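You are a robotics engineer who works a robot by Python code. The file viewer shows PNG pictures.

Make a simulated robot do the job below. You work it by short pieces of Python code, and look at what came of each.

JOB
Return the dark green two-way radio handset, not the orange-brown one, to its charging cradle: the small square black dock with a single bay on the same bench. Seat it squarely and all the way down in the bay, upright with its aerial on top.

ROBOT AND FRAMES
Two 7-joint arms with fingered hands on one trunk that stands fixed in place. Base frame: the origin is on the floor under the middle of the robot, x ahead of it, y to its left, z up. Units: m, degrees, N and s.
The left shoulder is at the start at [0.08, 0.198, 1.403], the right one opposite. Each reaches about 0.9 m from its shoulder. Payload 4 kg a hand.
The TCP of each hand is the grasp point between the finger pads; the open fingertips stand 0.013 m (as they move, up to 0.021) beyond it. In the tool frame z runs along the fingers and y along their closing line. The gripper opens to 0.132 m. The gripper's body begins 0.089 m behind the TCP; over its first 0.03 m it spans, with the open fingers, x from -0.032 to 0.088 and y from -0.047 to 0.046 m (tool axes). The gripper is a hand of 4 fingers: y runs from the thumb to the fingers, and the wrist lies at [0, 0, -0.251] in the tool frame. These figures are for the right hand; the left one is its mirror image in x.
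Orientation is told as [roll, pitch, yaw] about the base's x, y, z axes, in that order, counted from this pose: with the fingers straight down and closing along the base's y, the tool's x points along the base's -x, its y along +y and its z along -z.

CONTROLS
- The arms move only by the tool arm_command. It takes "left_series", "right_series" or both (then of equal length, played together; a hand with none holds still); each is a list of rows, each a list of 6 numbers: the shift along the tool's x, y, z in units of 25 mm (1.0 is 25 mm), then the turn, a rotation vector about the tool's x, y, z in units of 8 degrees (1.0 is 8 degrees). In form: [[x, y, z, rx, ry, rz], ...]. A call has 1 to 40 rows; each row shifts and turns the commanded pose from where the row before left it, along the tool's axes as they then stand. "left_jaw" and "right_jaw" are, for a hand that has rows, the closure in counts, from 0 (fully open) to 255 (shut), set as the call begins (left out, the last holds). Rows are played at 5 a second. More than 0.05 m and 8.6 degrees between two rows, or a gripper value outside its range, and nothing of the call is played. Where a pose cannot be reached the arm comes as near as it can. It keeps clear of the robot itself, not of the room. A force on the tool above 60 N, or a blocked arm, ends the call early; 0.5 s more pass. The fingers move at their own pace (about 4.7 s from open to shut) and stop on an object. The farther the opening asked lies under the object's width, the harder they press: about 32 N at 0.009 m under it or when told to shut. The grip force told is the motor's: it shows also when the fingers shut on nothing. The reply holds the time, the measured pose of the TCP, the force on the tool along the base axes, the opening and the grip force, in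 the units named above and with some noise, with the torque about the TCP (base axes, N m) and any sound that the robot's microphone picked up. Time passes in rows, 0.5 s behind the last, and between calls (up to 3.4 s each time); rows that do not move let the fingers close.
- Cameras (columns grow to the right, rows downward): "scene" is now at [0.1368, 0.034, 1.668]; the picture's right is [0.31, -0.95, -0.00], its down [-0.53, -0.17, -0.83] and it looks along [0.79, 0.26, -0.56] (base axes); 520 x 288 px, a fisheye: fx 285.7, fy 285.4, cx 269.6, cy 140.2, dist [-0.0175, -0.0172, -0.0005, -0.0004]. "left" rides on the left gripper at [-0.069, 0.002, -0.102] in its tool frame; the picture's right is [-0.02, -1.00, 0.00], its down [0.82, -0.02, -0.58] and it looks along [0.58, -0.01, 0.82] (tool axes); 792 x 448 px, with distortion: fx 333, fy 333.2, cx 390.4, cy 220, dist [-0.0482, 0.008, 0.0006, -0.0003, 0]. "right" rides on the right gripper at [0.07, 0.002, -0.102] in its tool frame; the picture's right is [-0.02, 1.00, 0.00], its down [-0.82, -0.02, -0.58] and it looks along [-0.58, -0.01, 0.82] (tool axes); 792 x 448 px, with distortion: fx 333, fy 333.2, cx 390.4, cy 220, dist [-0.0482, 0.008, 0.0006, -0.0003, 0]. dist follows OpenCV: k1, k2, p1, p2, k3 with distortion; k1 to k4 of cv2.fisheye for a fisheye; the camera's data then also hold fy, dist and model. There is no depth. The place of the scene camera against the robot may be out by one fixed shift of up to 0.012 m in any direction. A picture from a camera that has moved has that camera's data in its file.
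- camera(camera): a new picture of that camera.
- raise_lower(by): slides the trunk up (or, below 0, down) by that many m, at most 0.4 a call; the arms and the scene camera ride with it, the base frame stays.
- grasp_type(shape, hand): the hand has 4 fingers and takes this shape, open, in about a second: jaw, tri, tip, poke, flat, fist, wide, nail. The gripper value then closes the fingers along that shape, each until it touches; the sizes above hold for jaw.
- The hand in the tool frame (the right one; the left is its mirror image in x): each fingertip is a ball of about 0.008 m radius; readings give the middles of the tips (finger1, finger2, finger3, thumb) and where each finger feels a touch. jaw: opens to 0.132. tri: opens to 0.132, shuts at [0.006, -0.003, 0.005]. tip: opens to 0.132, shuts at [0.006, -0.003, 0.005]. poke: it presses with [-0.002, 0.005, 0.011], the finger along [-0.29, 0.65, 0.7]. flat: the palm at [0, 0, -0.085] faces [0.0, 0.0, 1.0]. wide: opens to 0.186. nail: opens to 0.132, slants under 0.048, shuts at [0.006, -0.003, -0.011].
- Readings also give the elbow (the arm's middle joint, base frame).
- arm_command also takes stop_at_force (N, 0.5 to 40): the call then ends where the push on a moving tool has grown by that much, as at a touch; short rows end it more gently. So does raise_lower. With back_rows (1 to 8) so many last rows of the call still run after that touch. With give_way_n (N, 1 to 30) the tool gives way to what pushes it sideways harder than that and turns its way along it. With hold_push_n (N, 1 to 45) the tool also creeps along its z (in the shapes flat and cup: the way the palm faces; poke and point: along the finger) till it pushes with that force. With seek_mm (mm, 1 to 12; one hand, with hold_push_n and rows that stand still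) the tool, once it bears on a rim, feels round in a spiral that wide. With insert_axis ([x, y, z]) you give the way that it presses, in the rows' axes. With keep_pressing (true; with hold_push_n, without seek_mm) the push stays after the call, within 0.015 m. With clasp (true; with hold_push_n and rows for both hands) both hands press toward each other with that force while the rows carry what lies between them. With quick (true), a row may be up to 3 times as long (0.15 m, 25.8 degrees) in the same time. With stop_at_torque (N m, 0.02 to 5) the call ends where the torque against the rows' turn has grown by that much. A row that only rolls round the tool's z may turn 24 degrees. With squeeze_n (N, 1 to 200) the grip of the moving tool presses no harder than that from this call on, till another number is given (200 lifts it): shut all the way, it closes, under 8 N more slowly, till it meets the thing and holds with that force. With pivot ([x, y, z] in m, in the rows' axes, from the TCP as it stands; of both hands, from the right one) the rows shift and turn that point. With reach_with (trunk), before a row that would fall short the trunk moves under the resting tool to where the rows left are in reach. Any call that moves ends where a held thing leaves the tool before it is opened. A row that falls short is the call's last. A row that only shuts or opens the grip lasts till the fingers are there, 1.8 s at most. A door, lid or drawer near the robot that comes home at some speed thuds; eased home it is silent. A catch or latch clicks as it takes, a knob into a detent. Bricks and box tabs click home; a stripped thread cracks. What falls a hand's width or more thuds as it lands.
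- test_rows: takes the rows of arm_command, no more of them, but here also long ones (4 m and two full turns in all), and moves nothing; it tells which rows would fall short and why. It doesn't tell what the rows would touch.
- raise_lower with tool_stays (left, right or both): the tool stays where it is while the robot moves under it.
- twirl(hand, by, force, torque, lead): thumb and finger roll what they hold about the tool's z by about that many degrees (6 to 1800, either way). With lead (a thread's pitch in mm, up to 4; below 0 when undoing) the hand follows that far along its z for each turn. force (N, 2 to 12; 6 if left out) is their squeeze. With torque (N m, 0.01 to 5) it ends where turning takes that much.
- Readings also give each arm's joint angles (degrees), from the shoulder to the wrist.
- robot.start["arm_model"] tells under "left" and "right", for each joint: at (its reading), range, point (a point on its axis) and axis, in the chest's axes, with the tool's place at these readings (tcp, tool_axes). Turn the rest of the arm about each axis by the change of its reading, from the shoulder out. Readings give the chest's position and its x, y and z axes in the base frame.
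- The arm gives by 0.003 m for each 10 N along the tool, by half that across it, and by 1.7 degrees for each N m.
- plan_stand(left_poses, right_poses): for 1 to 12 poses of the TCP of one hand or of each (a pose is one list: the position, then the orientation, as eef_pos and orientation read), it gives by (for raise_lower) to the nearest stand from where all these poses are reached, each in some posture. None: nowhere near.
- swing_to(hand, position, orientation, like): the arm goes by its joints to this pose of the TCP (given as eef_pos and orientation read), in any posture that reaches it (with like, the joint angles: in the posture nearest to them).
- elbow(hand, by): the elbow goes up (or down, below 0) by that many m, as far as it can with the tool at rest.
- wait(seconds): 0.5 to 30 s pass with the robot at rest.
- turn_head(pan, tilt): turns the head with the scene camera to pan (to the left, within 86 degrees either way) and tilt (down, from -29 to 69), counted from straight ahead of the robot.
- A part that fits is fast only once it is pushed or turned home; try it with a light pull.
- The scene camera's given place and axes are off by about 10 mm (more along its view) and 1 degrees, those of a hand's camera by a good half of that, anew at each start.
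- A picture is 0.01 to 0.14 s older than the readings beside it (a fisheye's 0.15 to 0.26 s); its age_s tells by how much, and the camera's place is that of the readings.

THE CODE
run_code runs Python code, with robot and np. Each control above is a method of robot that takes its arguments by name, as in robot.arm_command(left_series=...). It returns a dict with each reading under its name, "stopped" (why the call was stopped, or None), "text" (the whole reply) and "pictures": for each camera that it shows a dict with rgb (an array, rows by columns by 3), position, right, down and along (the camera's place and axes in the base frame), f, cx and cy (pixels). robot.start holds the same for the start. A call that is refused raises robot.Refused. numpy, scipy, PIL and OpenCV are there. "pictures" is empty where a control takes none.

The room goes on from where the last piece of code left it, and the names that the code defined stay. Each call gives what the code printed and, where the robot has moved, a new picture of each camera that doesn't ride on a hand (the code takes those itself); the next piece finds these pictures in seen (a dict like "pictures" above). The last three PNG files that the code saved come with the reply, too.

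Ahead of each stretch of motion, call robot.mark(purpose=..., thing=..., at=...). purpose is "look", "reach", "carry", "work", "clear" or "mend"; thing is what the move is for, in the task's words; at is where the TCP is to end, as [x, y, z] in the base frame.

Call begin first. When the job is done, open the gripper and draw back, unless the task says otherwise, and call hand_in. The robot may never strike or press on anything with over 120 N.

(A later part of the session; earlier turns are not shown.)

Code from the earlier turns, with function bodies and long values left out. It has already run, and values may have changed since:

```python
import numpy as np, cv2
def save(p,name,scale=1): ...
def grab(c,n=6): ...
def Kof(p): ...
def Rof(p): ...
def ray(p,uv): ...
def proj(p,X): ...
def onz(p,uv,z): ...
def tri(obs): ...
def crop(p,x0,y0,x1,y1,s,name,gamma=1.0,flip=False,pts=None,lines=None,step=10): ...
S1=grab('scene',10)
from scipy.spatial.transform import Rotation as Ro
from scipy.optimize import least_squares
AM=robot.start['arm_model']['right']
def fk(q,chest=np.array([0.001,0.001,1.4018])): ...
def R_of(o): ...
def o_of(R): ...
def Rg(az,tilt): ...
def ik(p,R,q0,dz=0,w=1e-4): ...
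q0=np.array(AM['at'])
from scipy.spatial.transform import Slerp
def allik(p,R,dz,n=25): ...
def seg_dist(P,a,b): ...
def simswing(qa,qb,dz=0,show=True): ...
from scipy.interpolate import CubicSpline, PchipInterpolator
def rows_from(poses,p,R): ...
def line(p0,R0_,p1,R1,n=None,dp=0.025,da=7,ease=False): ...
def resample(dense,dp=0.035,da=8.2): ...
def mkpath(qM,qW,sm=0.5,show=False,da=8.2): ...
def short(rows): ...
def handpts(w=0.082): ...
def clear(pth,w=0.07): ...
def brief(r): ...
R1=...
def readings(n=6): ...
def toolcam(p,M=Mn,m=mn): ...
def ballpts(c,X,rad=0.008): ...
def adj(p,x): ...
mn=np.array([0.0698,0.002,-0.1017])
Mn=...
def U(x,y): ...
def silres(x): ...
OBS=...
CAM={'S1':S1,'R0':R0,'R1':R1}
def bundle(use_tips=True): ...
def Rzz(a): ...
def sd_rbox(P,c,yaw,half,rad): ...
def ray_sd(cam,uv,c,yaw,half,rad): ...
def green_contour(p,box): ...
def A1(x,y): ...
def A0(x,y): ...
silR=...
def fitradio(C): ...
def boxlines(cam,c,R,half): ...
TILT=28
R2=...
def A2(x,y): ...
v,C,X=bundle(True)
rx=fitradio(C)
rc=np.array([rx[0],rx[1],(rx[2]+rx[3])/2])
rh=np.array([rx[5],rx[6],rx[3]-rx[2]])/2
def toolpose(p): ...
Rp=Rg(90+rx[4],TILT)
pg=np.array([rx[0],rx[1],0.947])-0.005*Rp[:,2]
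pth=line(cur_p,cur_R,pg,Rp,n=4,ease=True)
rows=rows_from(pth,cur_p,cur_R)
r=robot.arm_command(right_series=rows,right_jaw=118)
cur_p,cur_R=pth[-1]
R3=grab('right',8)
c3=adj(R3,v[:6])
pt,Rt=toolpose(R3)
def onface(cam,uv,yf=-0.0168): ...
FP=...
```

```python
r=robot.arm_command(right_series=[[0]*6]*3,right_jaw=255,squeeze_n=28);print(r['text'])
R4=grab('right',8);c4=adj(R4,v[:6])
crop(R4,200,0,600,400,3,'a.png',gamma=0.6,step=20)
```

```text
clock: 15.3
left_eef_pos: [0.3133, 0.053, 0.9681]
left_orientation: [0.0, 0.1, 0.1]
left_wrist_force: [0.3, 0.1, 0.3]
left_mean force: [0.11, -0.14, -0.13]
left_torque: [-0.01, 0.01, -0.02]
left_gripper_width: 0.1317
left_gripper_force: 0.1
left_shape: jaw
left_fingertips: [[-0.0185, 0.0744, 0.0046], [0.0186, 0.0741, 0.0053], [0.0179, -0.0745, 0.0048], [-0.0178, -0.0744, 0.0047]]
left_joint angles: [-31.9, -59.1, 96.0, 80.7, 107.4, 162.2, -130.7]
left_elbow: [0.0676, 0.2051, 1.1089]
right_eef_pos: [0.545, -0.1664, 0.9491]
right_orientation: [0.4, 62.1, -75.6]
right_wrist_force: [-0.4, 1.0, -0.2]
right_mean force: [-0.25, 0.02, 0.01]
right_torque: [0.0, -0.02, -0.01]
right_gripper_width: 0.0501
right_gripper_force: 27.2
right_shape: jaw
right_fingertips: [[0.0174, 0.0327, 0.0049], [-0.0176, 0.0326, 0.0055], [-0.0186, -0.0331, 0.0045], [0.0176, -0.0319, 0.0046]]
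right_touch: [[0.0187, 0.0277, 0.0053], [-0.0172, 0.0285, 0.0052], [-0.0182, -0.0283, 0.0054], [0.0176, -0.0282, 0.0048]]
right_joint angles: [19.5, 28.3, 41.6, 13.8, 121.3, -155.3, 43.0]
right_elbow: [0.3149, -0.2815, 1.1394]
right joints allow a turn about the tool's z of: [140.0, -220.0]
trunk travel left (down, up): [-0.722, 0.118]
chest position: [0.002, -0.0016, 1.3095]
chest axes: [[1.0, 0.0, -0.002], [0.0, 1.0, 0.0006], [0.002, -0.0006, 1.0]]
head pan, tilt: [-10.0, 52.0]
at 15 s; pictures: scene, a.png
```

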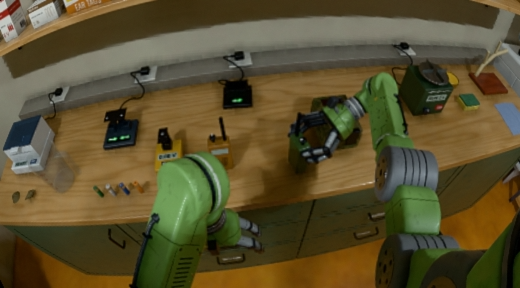

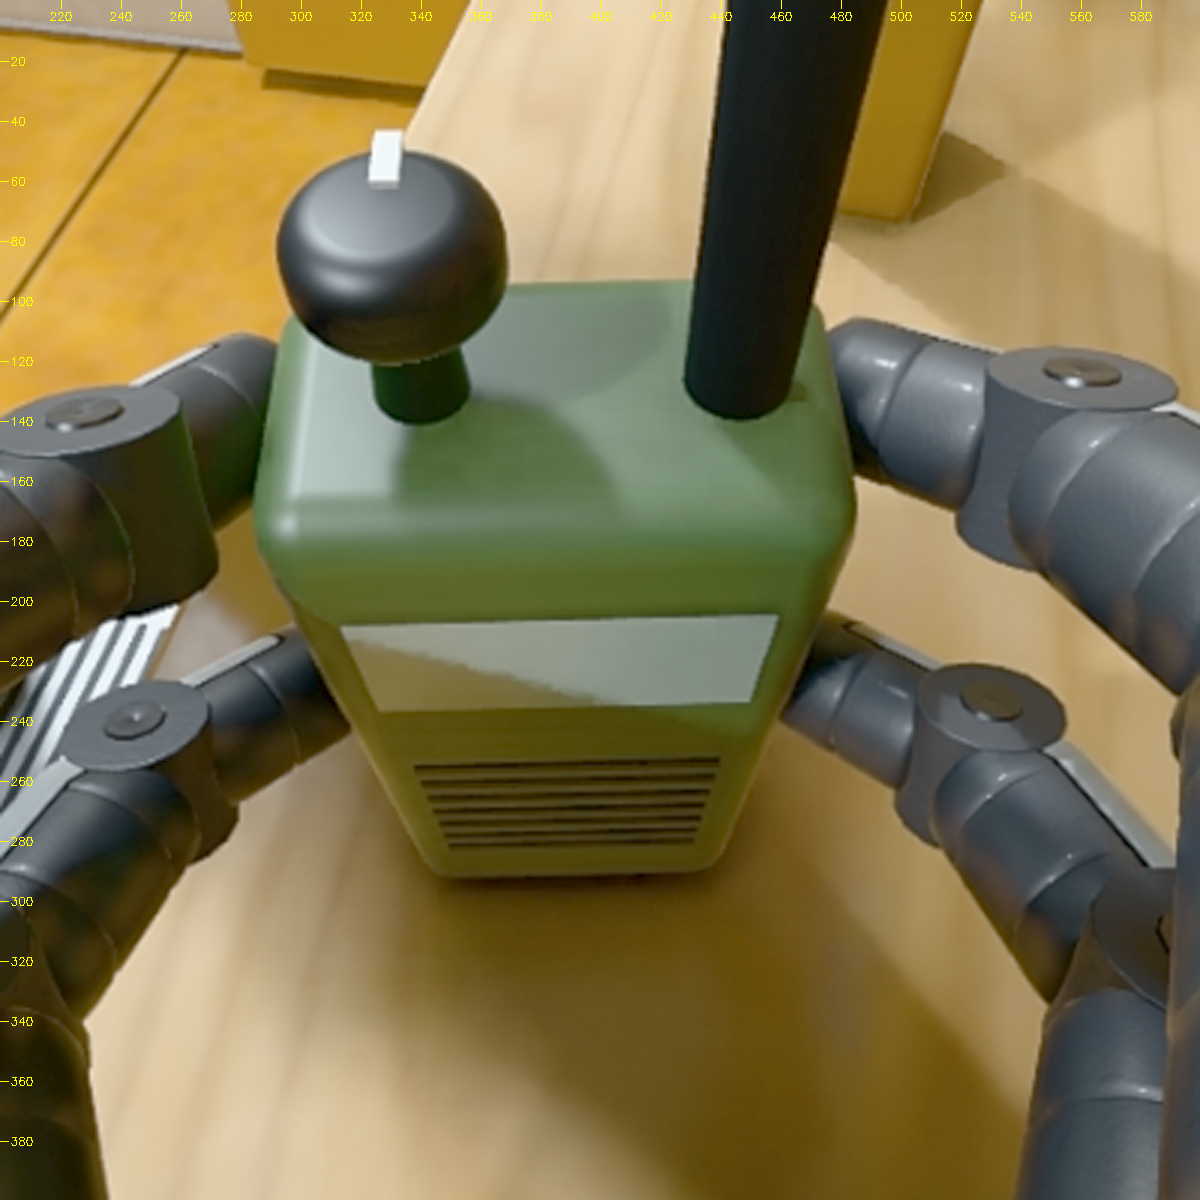

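```python
S2=grab('scene',10);cS2=adj(S2,v[6:12])
print(proj(cS2,X['led mid']))
crop(S2,140,70,460,288,5,'a.png',gamma=0.8,step=20)
crop(R1,200,0,340,130,7,'b.png',gamma=0.7)
crop(S2,195,105,245,180,12,'c.png',gamma=0.8,step=5)
```

```text
[[237.12136782 100.51196846]]
at 15 s; pictures: a.png, b.png, c.png
```

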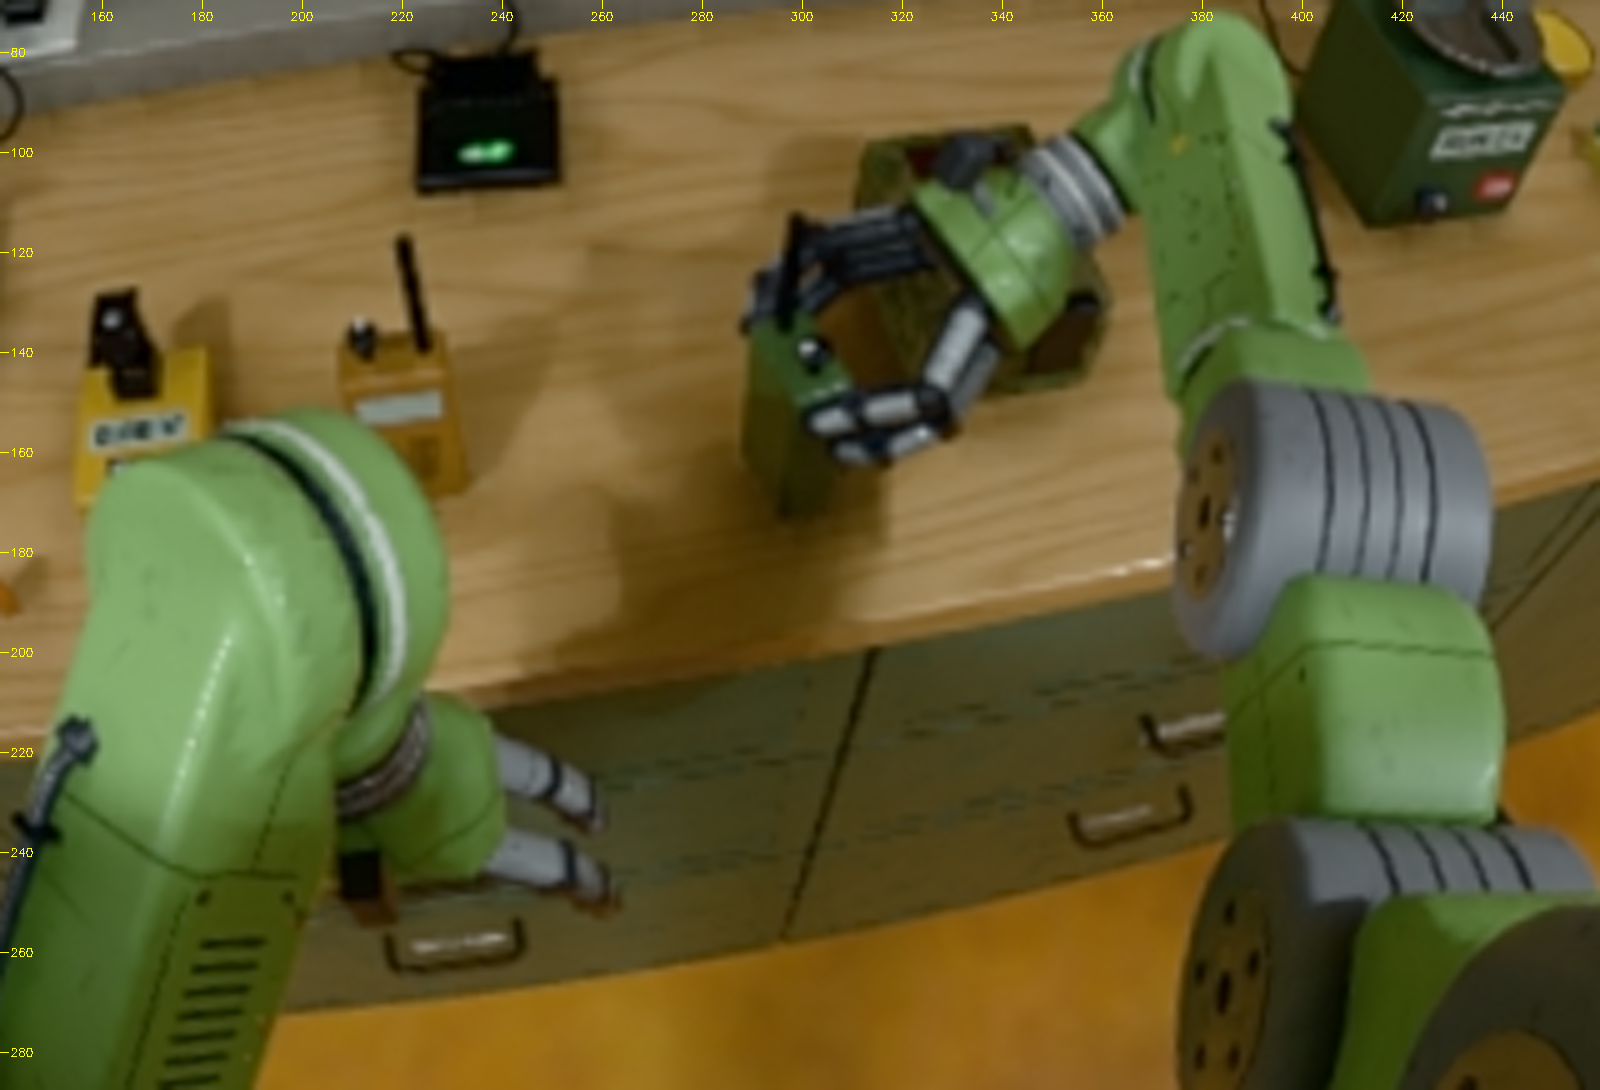

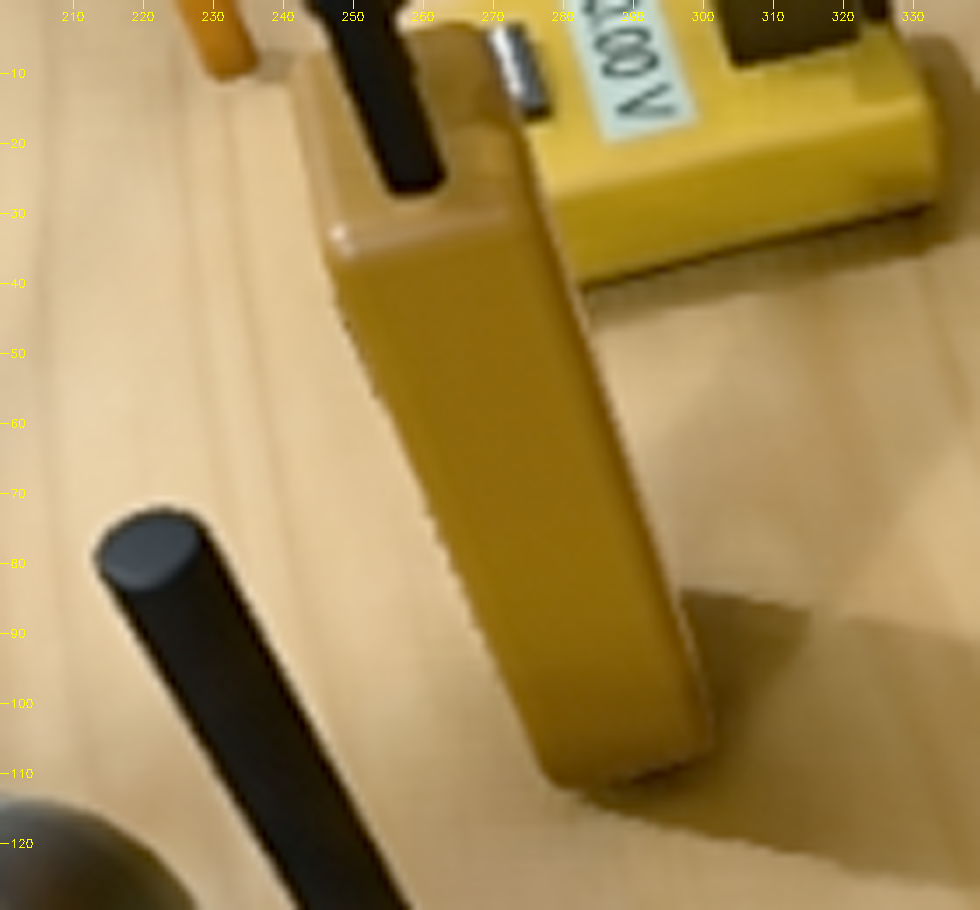

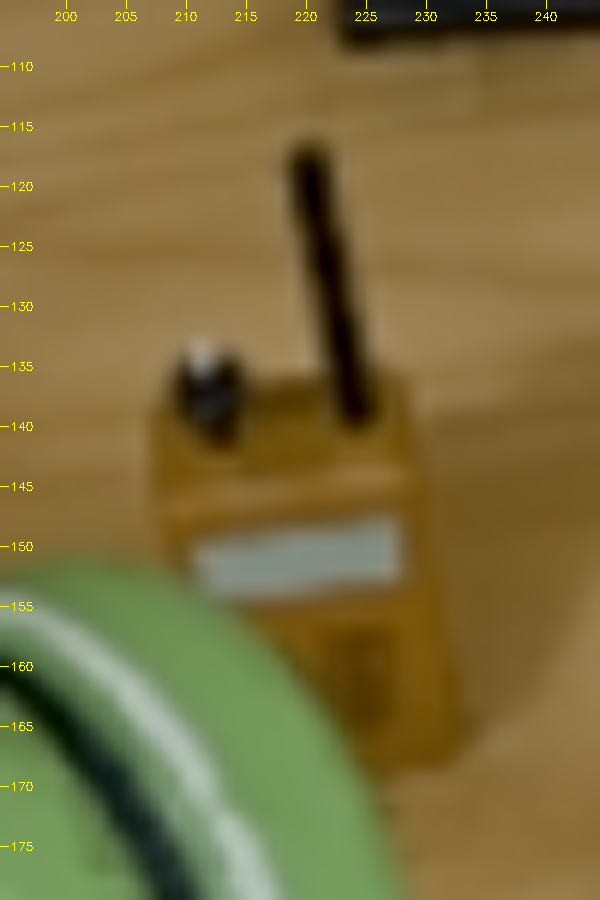

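```python
foot,e=tri([(cS2,(224.2,138.8)),(C['R1'],(258.7,24.3)),(C['S1'],(228.9,160))]);print('foot',foot.round(4),e)
d=ray(cS2,(220.1,117.5));otip=cS2['position']+d*(foot[0]-cS2['position'][0])/d[0];print('tip',otip.round(4))
def fk2(q,chest,M=AM):
    R=np.eye(3);t=np.zeros(3);pts=[];ax=[]
    for i in range(7):
        p=np.array(M['point'][i]);a=np.array(M['axis'][i]);a=a/np.linalg.norm(a)
        pts.append(R@p+t+chest);ax.append(R@a)
        Ri=Ro.from_rotvec(a*np.radians(q[i]-M['at'][i])).as_matrix()
        t=t+R@(p-Ri@p);R=R@Ri
    return np.array(pts),np.array(ax),R@np.array(M['tcp'])+t+chest
def link5(q,chest,M=AM):
    pts,ax,t=fk2(q,chest,M);a=pts[5]-pts[4];a/=np.linalg.norm(a);b=ax[5]*np.sign(ax[5]@a);b=b-(b@a)*a;b/=np.linalg.norm(b)
    return pts[5],np.stack([a,b,np.cross(a,b)],1)
chest=np.array([0.002,-0.0016,1.3095])
bayc=np.mean([X[k] for k in X if k.startswith('bay out')],0);print(bayc)
for tl in [28]:
  for dzz in [0.06,0.0]:
    Rd=Rg(-5.6,tl);pd=np.array([bayc[0],bayc[1],0.964+dzz])-0.005*Rd[:,2]
    for seed in [[-18,41,42,20,-5,-61,132.],[-18,30,42,10,-5,-61,132.],[-18,60,-10,40,-5,-61,132.]]:
        q,e=ik(pd,Rd,np.array(seed),-0.092);w,F=link5(q,chest)
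        print(q.round(0),round(e,4),w.round(3),'tip in link5',(F.T@(otip-w)).round(3))
def rings(cam,w,F,rad=0.04):
    L=[]
    for s_ in [0,-0.05,-0.1,-0.15]:
        q=proj(cam,[w+F@np.array([s_,rad*np.cos(t),rad*np.sin(t)]) for t in np.linspace(0,2*np.pi,25)]);L+=list(zip(q[:-1],q[1:]))
    q=proj(cam,[w+F@np.array([-0.15,0,0]),w,w+F@np.array([0,0.04,0])]);L+=list(zip(q[:-1],q[1:]))
    return L
ML=robot.start['arm_model']['left']
w,F=link5(r['right_joint angles'],chest);wl,Fl=link5(r['left_joint angles'],chest,ML)
crop(S2,130,60,460,288,4,'a.png',gamma=0.8,step=20,lines=rings(cS2,w,F)+rings(cS2,wl,Fl))
print('view dir in link5',(F.T@(cS2['position']-w)).round(2),(Fl.T@(cS2['position']-wl)).round(2))
w,F=link5(q0,np.array([0.001,0.001,1.4018]));wl,Fl=link5(ML['at'],np.array([0.001,0.001,1.4018]),ML)
crop(S1,130,60,460,288,4,'b.png',gamma=0.8,step=20,lines=rings(C['S1'],w,F)+rings(C['S1'],wl,Fl))
print('view dir in link5',(F.T@(C['S1']['position']-w)).round(2))
```

```text
foot [0.5821 0.0264 0.9764] [array([0.3, 0.4]), array([ 0.7, -1.5]), array([0.1, 0.1])]
tip [0.5821 0.0264 1.0561]
[ 0.85424866 -0.02409483  0.91164851]
[-20.  39.  31.  25. -23. -47. 143.] 0.0 [ 0.63  -0.005  1.144] tip in link5 [-0.042 -0.075  0.061]
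[-20.  38.  35.  20. -24. -46. 144.] 0.0 [ 0.63  -0.005  1.144] tip in link5 [-0.039 -0.077  0.06 ]
[-20.  51.  -5.  57. -16. -55. 139.] 0.0 [ 0.63  -0.005  1.144] tip in link5 [-0.053 -0.065  0.063]
[-20.  43.  19.  24. -32. -39. 149.] 0.0 [ 0.63  -0.005  1.084] tip in link5 [-0.033 -0.054  0.002]
[-20.  43.  21.  21. -33. -38. 150.] 0.0 [ 0.63  -0.005  1.084] tip in link5 [-0.032 -0.055  0.001]
[-20.  53. -10.  48. -26. -44. 145.] 0.0 [ 0.63  -0.005  1.084] tip in link5 [-0.036 -0.053  0.005]
view dir in link5 [-0.61 -0.23  0.37] [ 0.04 -0.27 -0.24]
view dir in link5 [-0.03 -0.3   0.28]
at 15 s; pictures: a.png, b.png
```

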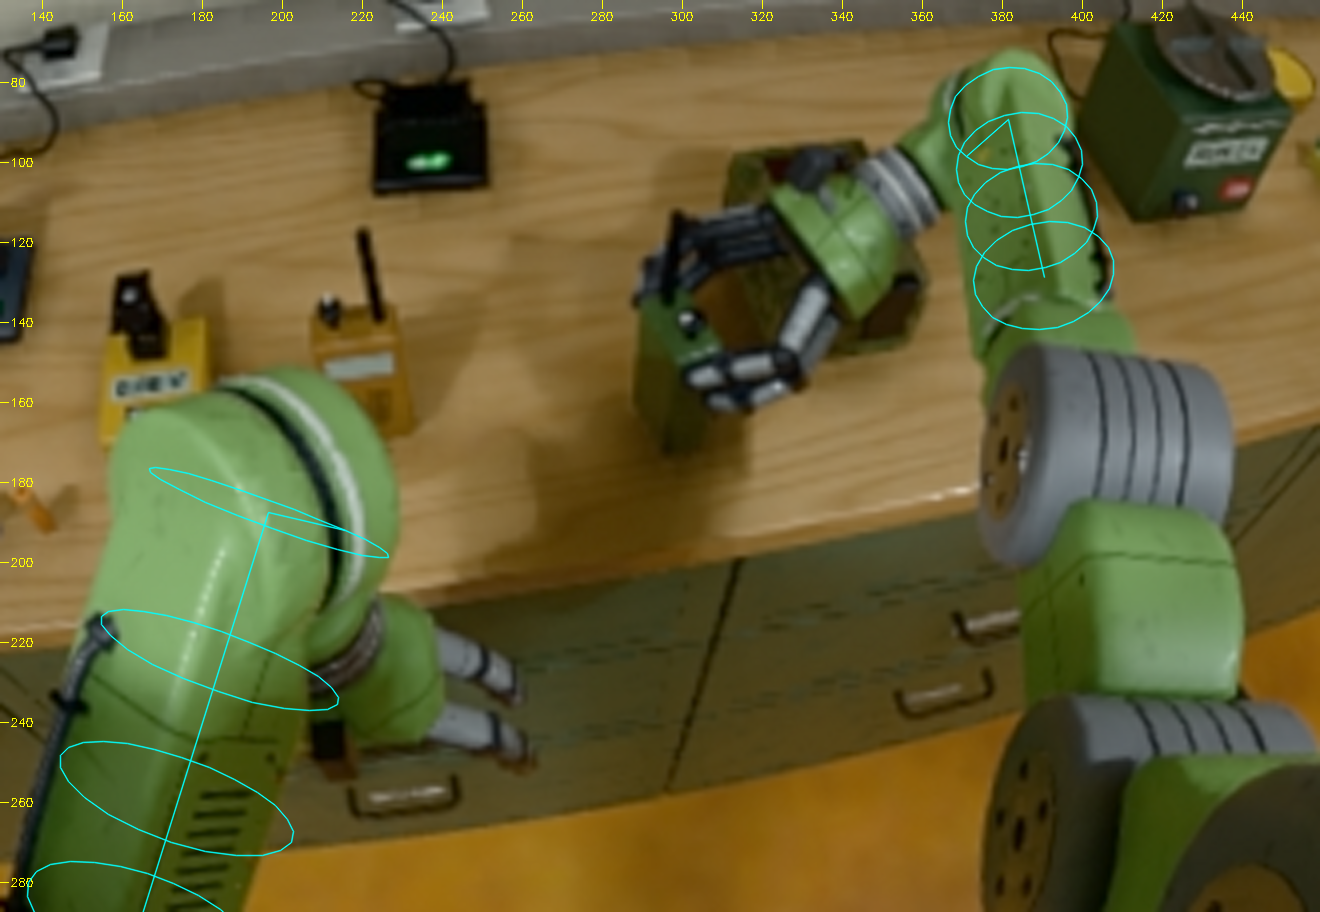

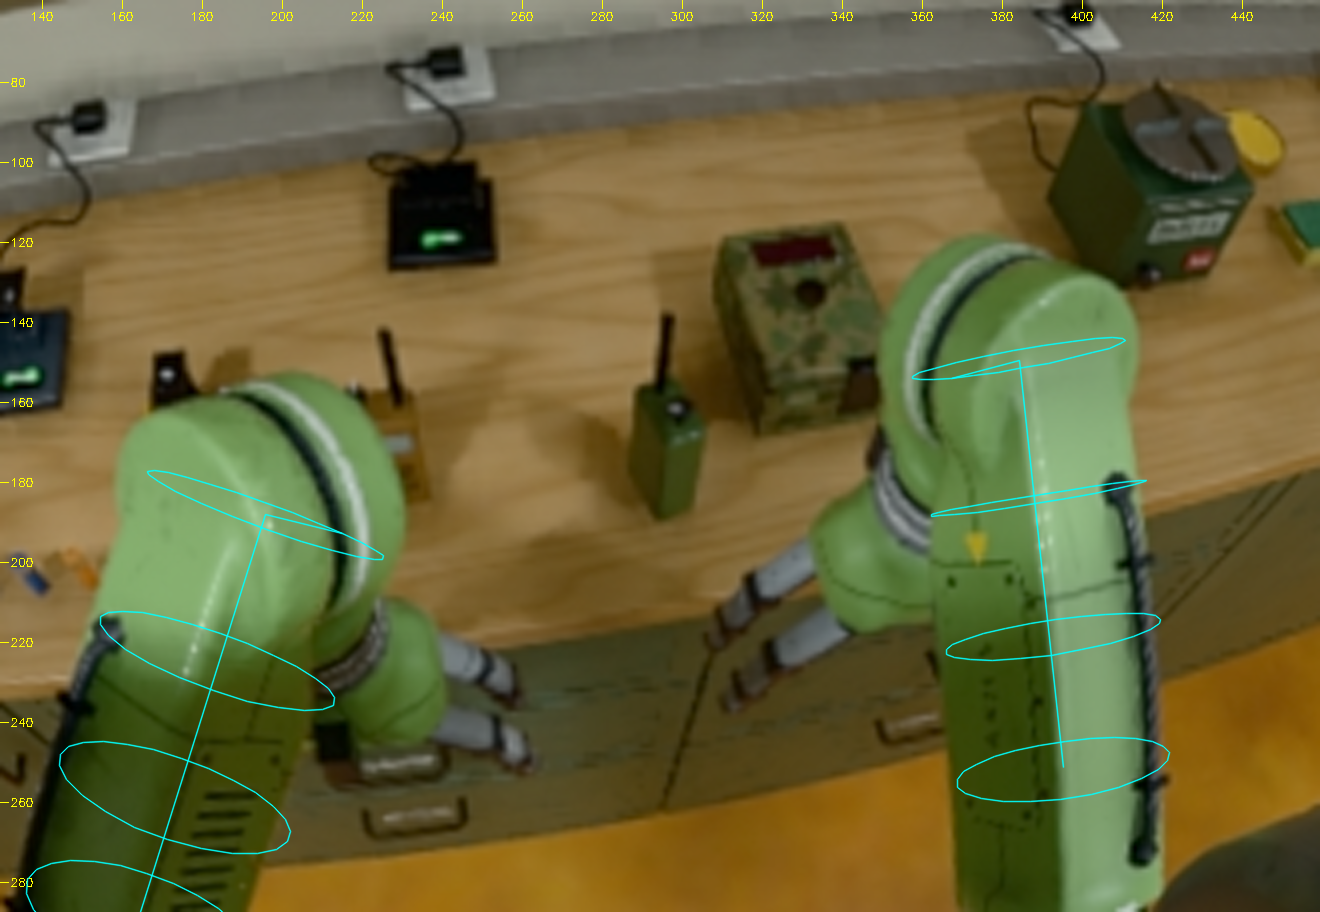

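```python
def A3(x,y): return (200+(x+.5)/3-.5,0+(y+.5)/3-.5)
Rr=Rzz(rx[4])
FP['knob']=Rr.T@(onz(C['R2'],A2(303,232),rx[3])-rc);FP['aer']=Rr.T@(onz(C['R2'],A2(751,218),rx[3])-rc)
ob4={'dTL':(340,627),'dTR':(779,615),'dBL':(378,712),'dBR':(750,702),'gTL':(414,767),'gTR':(719,760),'gBL':(448,847),'gBR':(695,842),'knob':(421,387),'aer':(738,378)}
tc=adj(toolcam(R1,Mn,mn),v[:6])
def radio_in_tool(ob):
    Ri=Rp.T@Rr;ti=Rp.T@(rc-pg)
    def f(x):
        Rx=Ri@Ro.from_rotvec(x[3:]).as_matrix()
        return (proj(tc,[ti+Ri@x[:3]+Rx@FP[k] for k in ob])-np.array([A3(*ob[k]) for k in ob])).ravel()
    s=least_squares(f,np.zeros(6),x_scale=0.01);print('radio shift in hand',s.x[:3].round(4),np.degrees(s.x[3:]).round(2),'res',np.abs(s.fun).max().round(2))
    return ti+Ri@s.x[:3],Ri@Ro.from_rotvec(s.x[3:]).as_matrix()
t_tr,R_tr=radio_in_tool(ob4)
bot_t=t_tr+R_tr@np.array([0,0,-rh[2]])
byaw=np.degrees(np.arctan2(*((X['bay out BL']+X['bay out FL']-X['bay out BR']-X['bay out FR'])[1::-1])))-90;print('bay yaw',byaw)
def tool_for(bottom,Rrad):
    Rt=Rrad@R_tr.T;return bottom-Rt@bot_t,Rt
ph,Rh=tool_for(np.array([bayc[0],bayc[1],bayc[2]+0.045]),Rzz(byaw-90));print(ph,o_of(Rh))
ss=[0,0.08,0.2,0.55,0.82,1]
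W=np.array([pg,pg+[0,0,0.022],pg+[0.012,0.001,0.055],[0.665,-0.128,1.04],[0.785,-0.068,1.05],ph])
cp=PchipInterpolator(ss,W);ca=PchipInterpolator(ss,[0,0.01,0.1,0.5,0.82,1]);sl=Slerp([0,1],Ro.from_matrix([cur_R,Rh]))
tt=np.linspace(0,1,21)[1:];tt=0.6*tt+0.4*(3*tt**2-2*tt**3)
pth=[(cp(t),sl(float(np.clip(ca(t),0,1))).as_matrix()) for t in tt]
rows=rows_from(pth,cur_p,cur_R);print(np.linalg.norm(np.array(rows)[:,:3],axis=1).round(2),np.linalg.norm(np.array(rows)[:,3:],axis=1).round(2))
t=short(rows);print(t)
if 'every row' in t and np.linalg.norm(np.array(rows)[:,3:],axis=1).max()<1.07:
    robot.mark(purpose="carry",thing="dark green two-way radio handset",at=[float(ph[0]),float(ph[1]),0.966])
    r=robot.arm_command(right_series=rows);brief(r)
    cur_p,cur_R=pth[-1]
    R5=grab('right',8);c5=adj(R5,v[:6]);pt,Rt=toolpose(R5);print(pt.round(4),o_of(Rt).round(2),cur_p.round(4),o_of(cur_R).round(2))
    crop(R5,200,48,600,448,3,'a.png',gamma=0.6,step=20,pts=proj(c5,[X[k] for k in X if k.startswith('bay out') or k=='led mid']))
```

```text
radio shift in hand [-0.     -0.0007  0.0001] [-0.03  0.05  0.22] res 0.68
bay yaw -5.642841596945956
[ 0.85055473 -0.02369948  1.04449098] [  0.10366758  62.03500397 174.23084331]
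[0.36 0.42 0.51 0.61 0.51 0.53 0.67 0.8  0.9  0.95 0.95 1.08 1.2  1.21 1.12 0.96 0.85 0.76 0.66 0.56] [0.03 0.08 0.23 0.54 0.64 0.73 0.85 0.94 1.   1.01 0.98 0.98 0.97 0.93 0.86 0.76 0.68 0.59 0.51 0.42]
every row is in reach
clock 20.4
stopped None
right_eef_pos [0.8493, -0.0255, 1.0451]
right_orientation [0.3, 61.9, 174.6]
right_wrist_force [-0.2, 0.8, -2.7]
right_torque [0.02, 0.0, 0.02]
right_gripper_width 0.0501
right_gripper_force 28.0
right_fingertips [[0.0174, 0.0327, 0.0049], [-0.0176, 0.0326, 0.0055], [-0.0186, -0.0331, 0.0045], [0.0176, -0.0319, 0.0046]]
right_joint angles [-19.5, 37.0, 35.1, 25.9, -19.9, -50.7, 141.1]
chest position [0.0042, 0.0009, 1.3095]
left_eef_pos [0.3131, 0.0527, 0.9686]
  + right_touch [[0.0172, 0.0281, 0.0047], [-0.0176, 0.0278, 0.0048], [-0.018, -0.0282, 0.0045], [0.018, -0.0283, 0.0045]]
  + right joints allow a turn about the tool's z of [30.0, -320.0]
[ 0.8497 -0.0238  1.0447] [  0.12  61.82 174.39] [ 0.8506 -0.0237  1.0445] [  0.1   62.04 174.23]
at 20 s; pictures: scene, a.png
```

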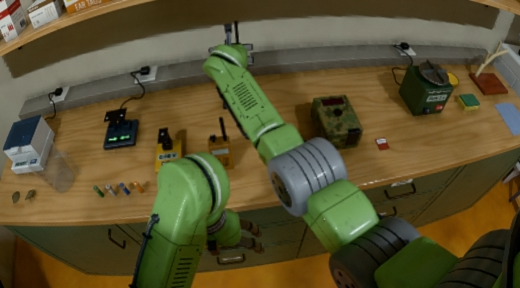

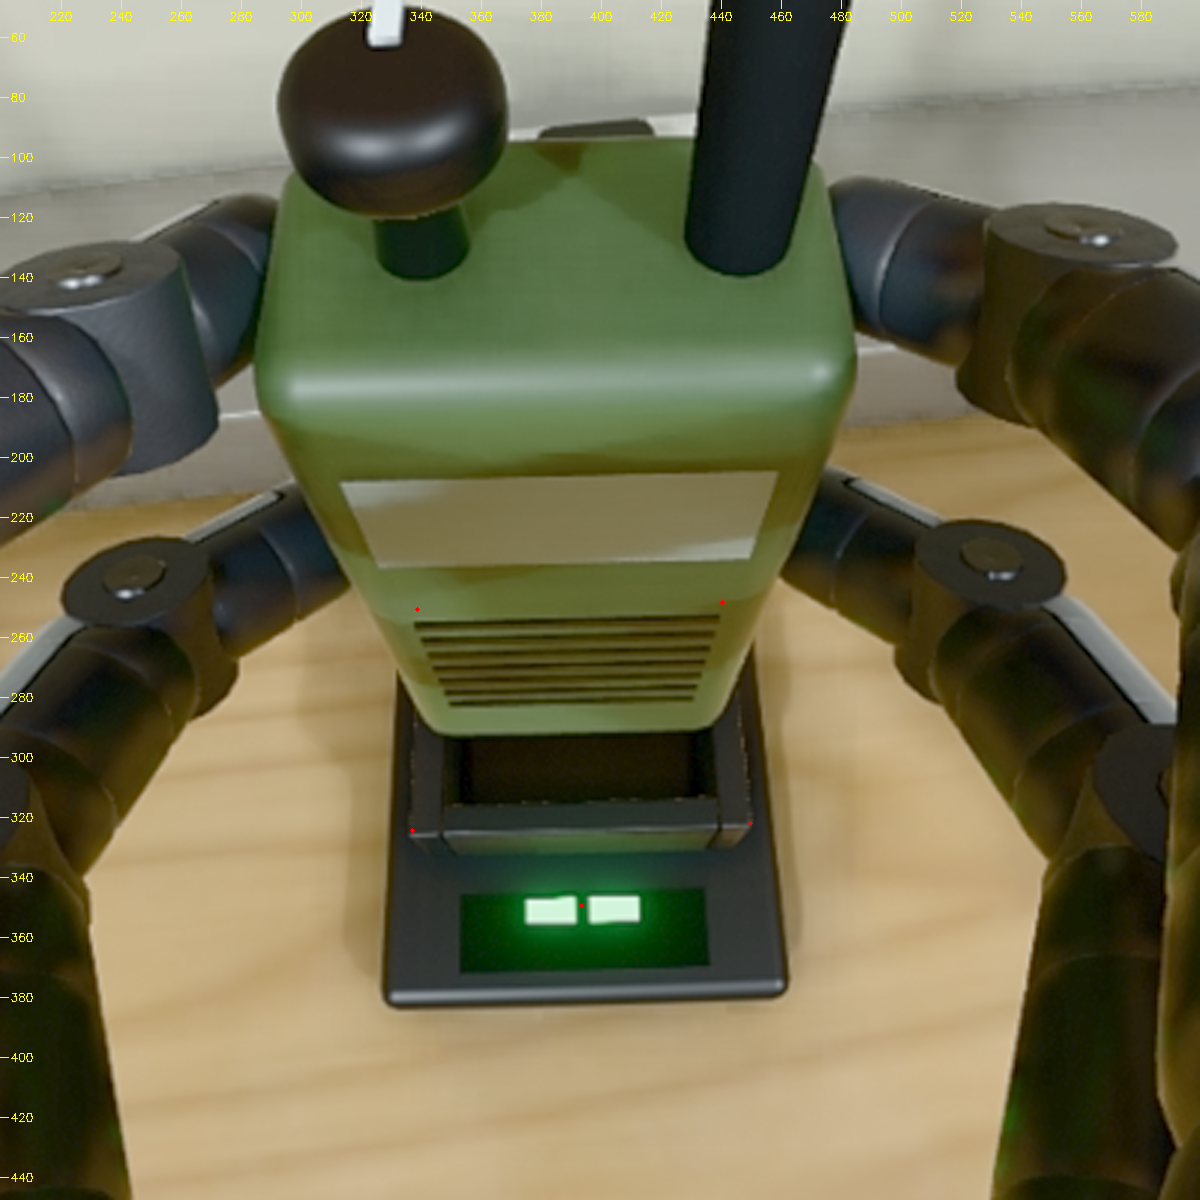

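```python
crop(R5,320,265,470,390,8,'a.png',gamma=0.45,step=10)
S3=grab('scene',10);cS3=adj(S3,v[6:12]);chest=np.array(r['chest position'])
w,F=link5(r['right_joint angles'],chest);print(w,(pt-0.251*Rt[:,2]),'view',(F.T@(cS3['position']-w)).round(2))
crop(S3,185,15,305,175,7,'b.png',gamma=0.8,step=10,lines=rings(cS3,w,F),pts=proj(cS3,[w+F@np.array([-0.033,-0.054,0.002]),otip,pt+Rt@(t_tr+R_tr@np.array([0.0168,0.002,0.1354]))]))
```

```text
[ 0.62934248 -0.00312296  1.16538237] [ 0.6295501 -0.0016256  1.1632634] view [-0.41 -0.01 -0.45]
at 20 s; pictures: a.png, b.png
```

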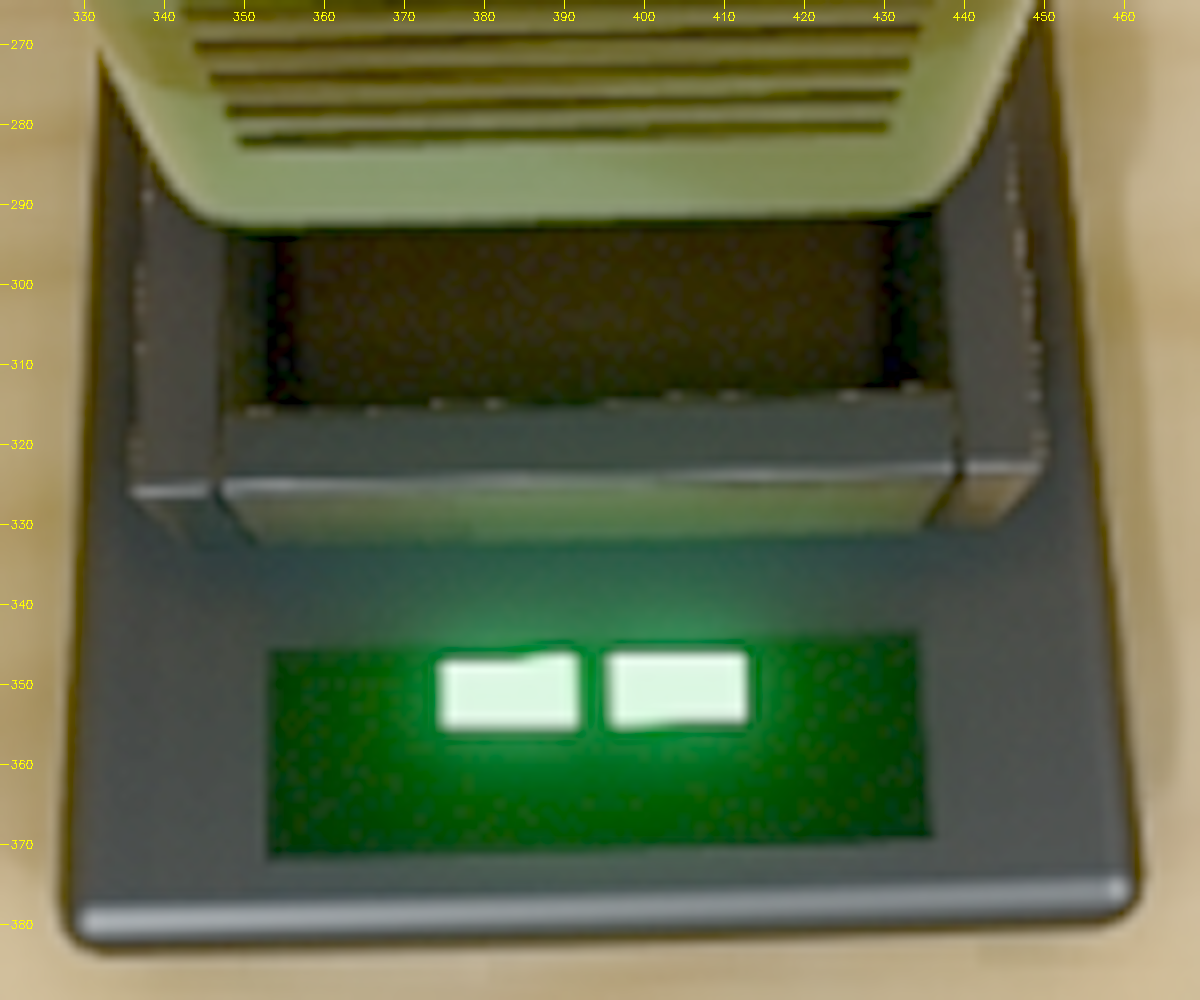

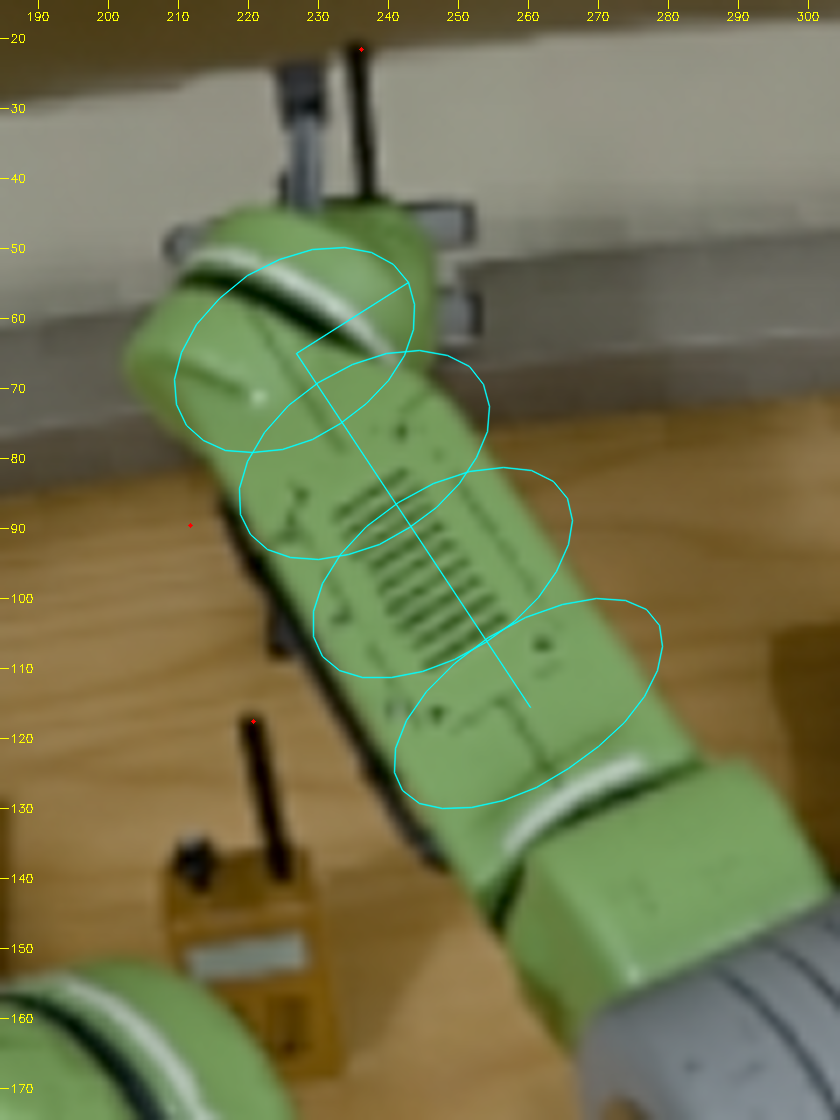

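```python
CAM['R5']=R5
OBS['led mid']['R5']=(393.7,350.8);OBS['bay out FL']['R5']=(335.7,326.2);OBS['bay out FR']['R5']=(450.2,323.1)
v,C,X=bundle(True)
for k in X:
    if 'bay' in k or 'led' in k: print(k,X[k].round(4))
zr=np.mean([X[k][2] for k in X if 'bay' in k])
tc=adj(toolcam(R1,Mn,mn),v[:6]);t_tr,R_tr=radio_in_tool(ob4);bot_t=t_tr+R_tr@np.array([0,0,-rh[2]])
c5=adj(R5,v[:6])
iL,iR,oL,oR=[onz(c5,uv,zr) for uv in [(347,316),(439,313.6),(335.7,326.2),(450.2,323.1)]]
byaw=np.degrees(np.arctan2(*((iL-iR+oL-oR)[1::-1])))-90
print('yaw',byaw,'inner w',np.linalg.norm(iL-iR),'outer w',np.linalg.norm(oL-oR),'wall',Rzz(byaw).T@((iL+iR-oL-oR)/2))
depth=np.linalg.norm((X['bay out BL']+X['bay out BR']-X['bay out FL']-X['bay out FR'])/2);print('outer depth',depth)
bayc=(oL+oR)/2+Rzz(byaw)@np.array([depth/2,0,0]);print('bay',bayc)
print('radio bottom now in bay frame',(Rzz(byaw).T@(pt+Rt@bot_t-bayc)).round(4),Ro.from_matrix(Rzz(byaw).T@Rt@R_tr@Rzz(90)).as_euler('xyz',degrees=True).round(2))
def Rlean(roll,pitch,yaw): return Rzz(byaw)@Ro.from_euler('xyz',[roll,pitch,yaw],degrees=True).as_matrix()@Rzz(-90)
qc=np.array(r['right_joint angles'])
for ln in [(0,0,0),(0,2,0),(2,0,0),(0,0,2),(1,1.5,1),(1.5,2,1),(1.5,2,1.5)]:
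    p_,R_=tool_for(np.array([bayc[0],bayc[1],0.878]),Rlean(*ln));q,e=ik(p_,R_,qc,-0.092);w,F=link5(q,np.array([0.001,0.001,1.3098]))
    print(ln,q.round(0),round(e,4),(F.T@(otip-w)).round(3))
```

```text
cost 14.1 hand [0.0002 0.008  0.0106] [-0.04  0.29  0.  ] sd [0.0004 0.0003 0.0004] [0.12 0.14 0.12] scene [-0.0091  0.0033  0.0179] [ 0.3  -0.05  0.21]
led mid [ 0.8134 -0.021   0.882 ]
bay out BR [ 0.8764 -0.0632  0.9119]
bay out BL [0.8838 0.0117 0.9118]
bay out FR [ 0.8234 -0.0602  0.9126]
bay out FL [0.8307 0.0157 0.9117]
radio shift in hand [-0.     -0.0007  0.0001] [-0.03  0.04  0.25] res 0.68
yaw -5.241487376229941 inner w 0.0622355230226668 outer w 0.07655485920135129 wall [ 0.00650854 -0.00020623  0.        ]
outer depth 0.05315094816350924
bay [ 0.85329959 -0.02453807  0.91200775]
radio bottom now in bay frame [-0.0002  0.0004  0.0448] [-0.01  0.2  -0.22]
(0, 0, 0) [-19.  43.  19.  24. -32. -39. 149.] 0.0 [-0.032 -0.052  0.003]
(0, 2, 0) [-19.  46.  18.  22. -29. -40. 147.] 0.0 [-0.038 -0.059  0.011]
(2, 0, 0) [-19.  41.  21.  24. -30. -38. 148.] 0.0 [-0.03  -0.057  0.001]
(0, 0, 2) [-19.  41.  22.  24. -29. -38. 144.] 0.0 [-0.03  -0.058  0.002]
(1, 1.5, 1) [-19.  43.  21.  23. -27. -39. 145.] 0.0 [-0.035 -0.062  0.008]
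(1.5, 2, 1) [-18.  44.  21.  22. -26. -39. 144.] 0.0 [-0.036 -0.065  0.01 ]
(1.5, 2, 1.5) [-18.  43.  21.  22. -25. -38. 143.] 0.0 [-0.035 -0.066  0.01 ]
at 20 s; pictures: none, as the robot has not moved
```

```python
Rl=Rlean(1.2,1.8,1.0);off=Rzz(byaw)@np.array([-0.0005,0.0003,0])
cur_p,cur_R=pt,Rt
def at_z(z): return tool_for(np.array([bayc[0],bayc[1],z])+off,Rl)
pth=line(cur_p,cur_R,*at_z(0.917),n=8)+[at_z(z) for z in [0.913,0.909,0.904,0.899,0.894,0.890,0.887]+list(np.linspace(0.885,0.874,9))]
rows=rows_from(pth,cur_p,cur_R);t=short(rows);print(t)
if 'every row' in t:
    robot.mark(purpose="carry",thing="dark green two-way radio handset",at=[float(x) for x in at_z(0.879)[0]])
    r=robot.arm_command(right_series=rows,stop_at_force=6);brief(r)
    R6=grab('right',8);c6=adj(R6,v[:6]);pt,Rt=toolpose(R6)
    print('radio bottom',(pt+Rt@bot_t).round(4),(Rzz(byaw).T@(pt+Rt@bot_t-bayc)).round(4),Ro.from_matrix(Rzz(byaw).T@Rt@R_tr@Rzz(90)).as_euler('xyz',degrees=True).round(2))
    crop(R6,200,48,600,448,3,'a.png',gamma=0.6,step=20,pts=proj(c6,[X[k] for k in X if k.startswith('bay out') or k=='led mid']))
    S4=grab('scene',8);crop(S4,185,35,305,175,7,'b.png',gamma=0.8,step=10,pts=proj(adj(S4,v[6:12]),[otip]))
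```

```text
every row is in reach
clock 25.4
stopped stopped in row 23 (right hand): the force on the tool changed by as much as was asked; the commanded pose now lies on the row's line, as far along as the tool got
right_eef_pos [0.8526, -0.027, 0.9712]
right_orientation [-2.5, 60.8, 173.2]
right_wrist_force [-0.5, 0.1, 0.4]
right_torque [-0.08, -0.02, 0.02]
right_gripper_width 0.0502
right_gripper_force 27.7
right_fingertips [[0.018, 0.0313, 0.0051], [-0.017, 0.0316, 0.0055], [-0.0186, -0.0331, 0.0045], [0.0178, -0.0326, 0.005]]
right_joint angles [-18.6, 41.6, 22.6, 23.5, -26.2, -40.0, 144.6]
chest position [0.0031, 0.0008, 1.3093]
left_eef_pos [0.313, 0.0525, 0.9686]
  + right_touch [[0.0179, 0.0285, 0.0058], [-0.0173, 0.0278, 0.0051], [-0.0187, -0.0278, 0.0049], [0.0172, -0.0281, 0.0049]]
  + right joints allow a turn about the tool's z of [30.0, -320.0]
  + stopped in row 23 (right hand) the force on the tool changed by as much as was asked; the commanded pose now lies on the row's line, as far along as the tool got
radio bottom [ 0.8551 -0.022   0.8825] [ 0.0015  0.0027 -0.0295] [1.27 1.32 0.86]
at 25 s; pictures: scene, a.png, b.png
```

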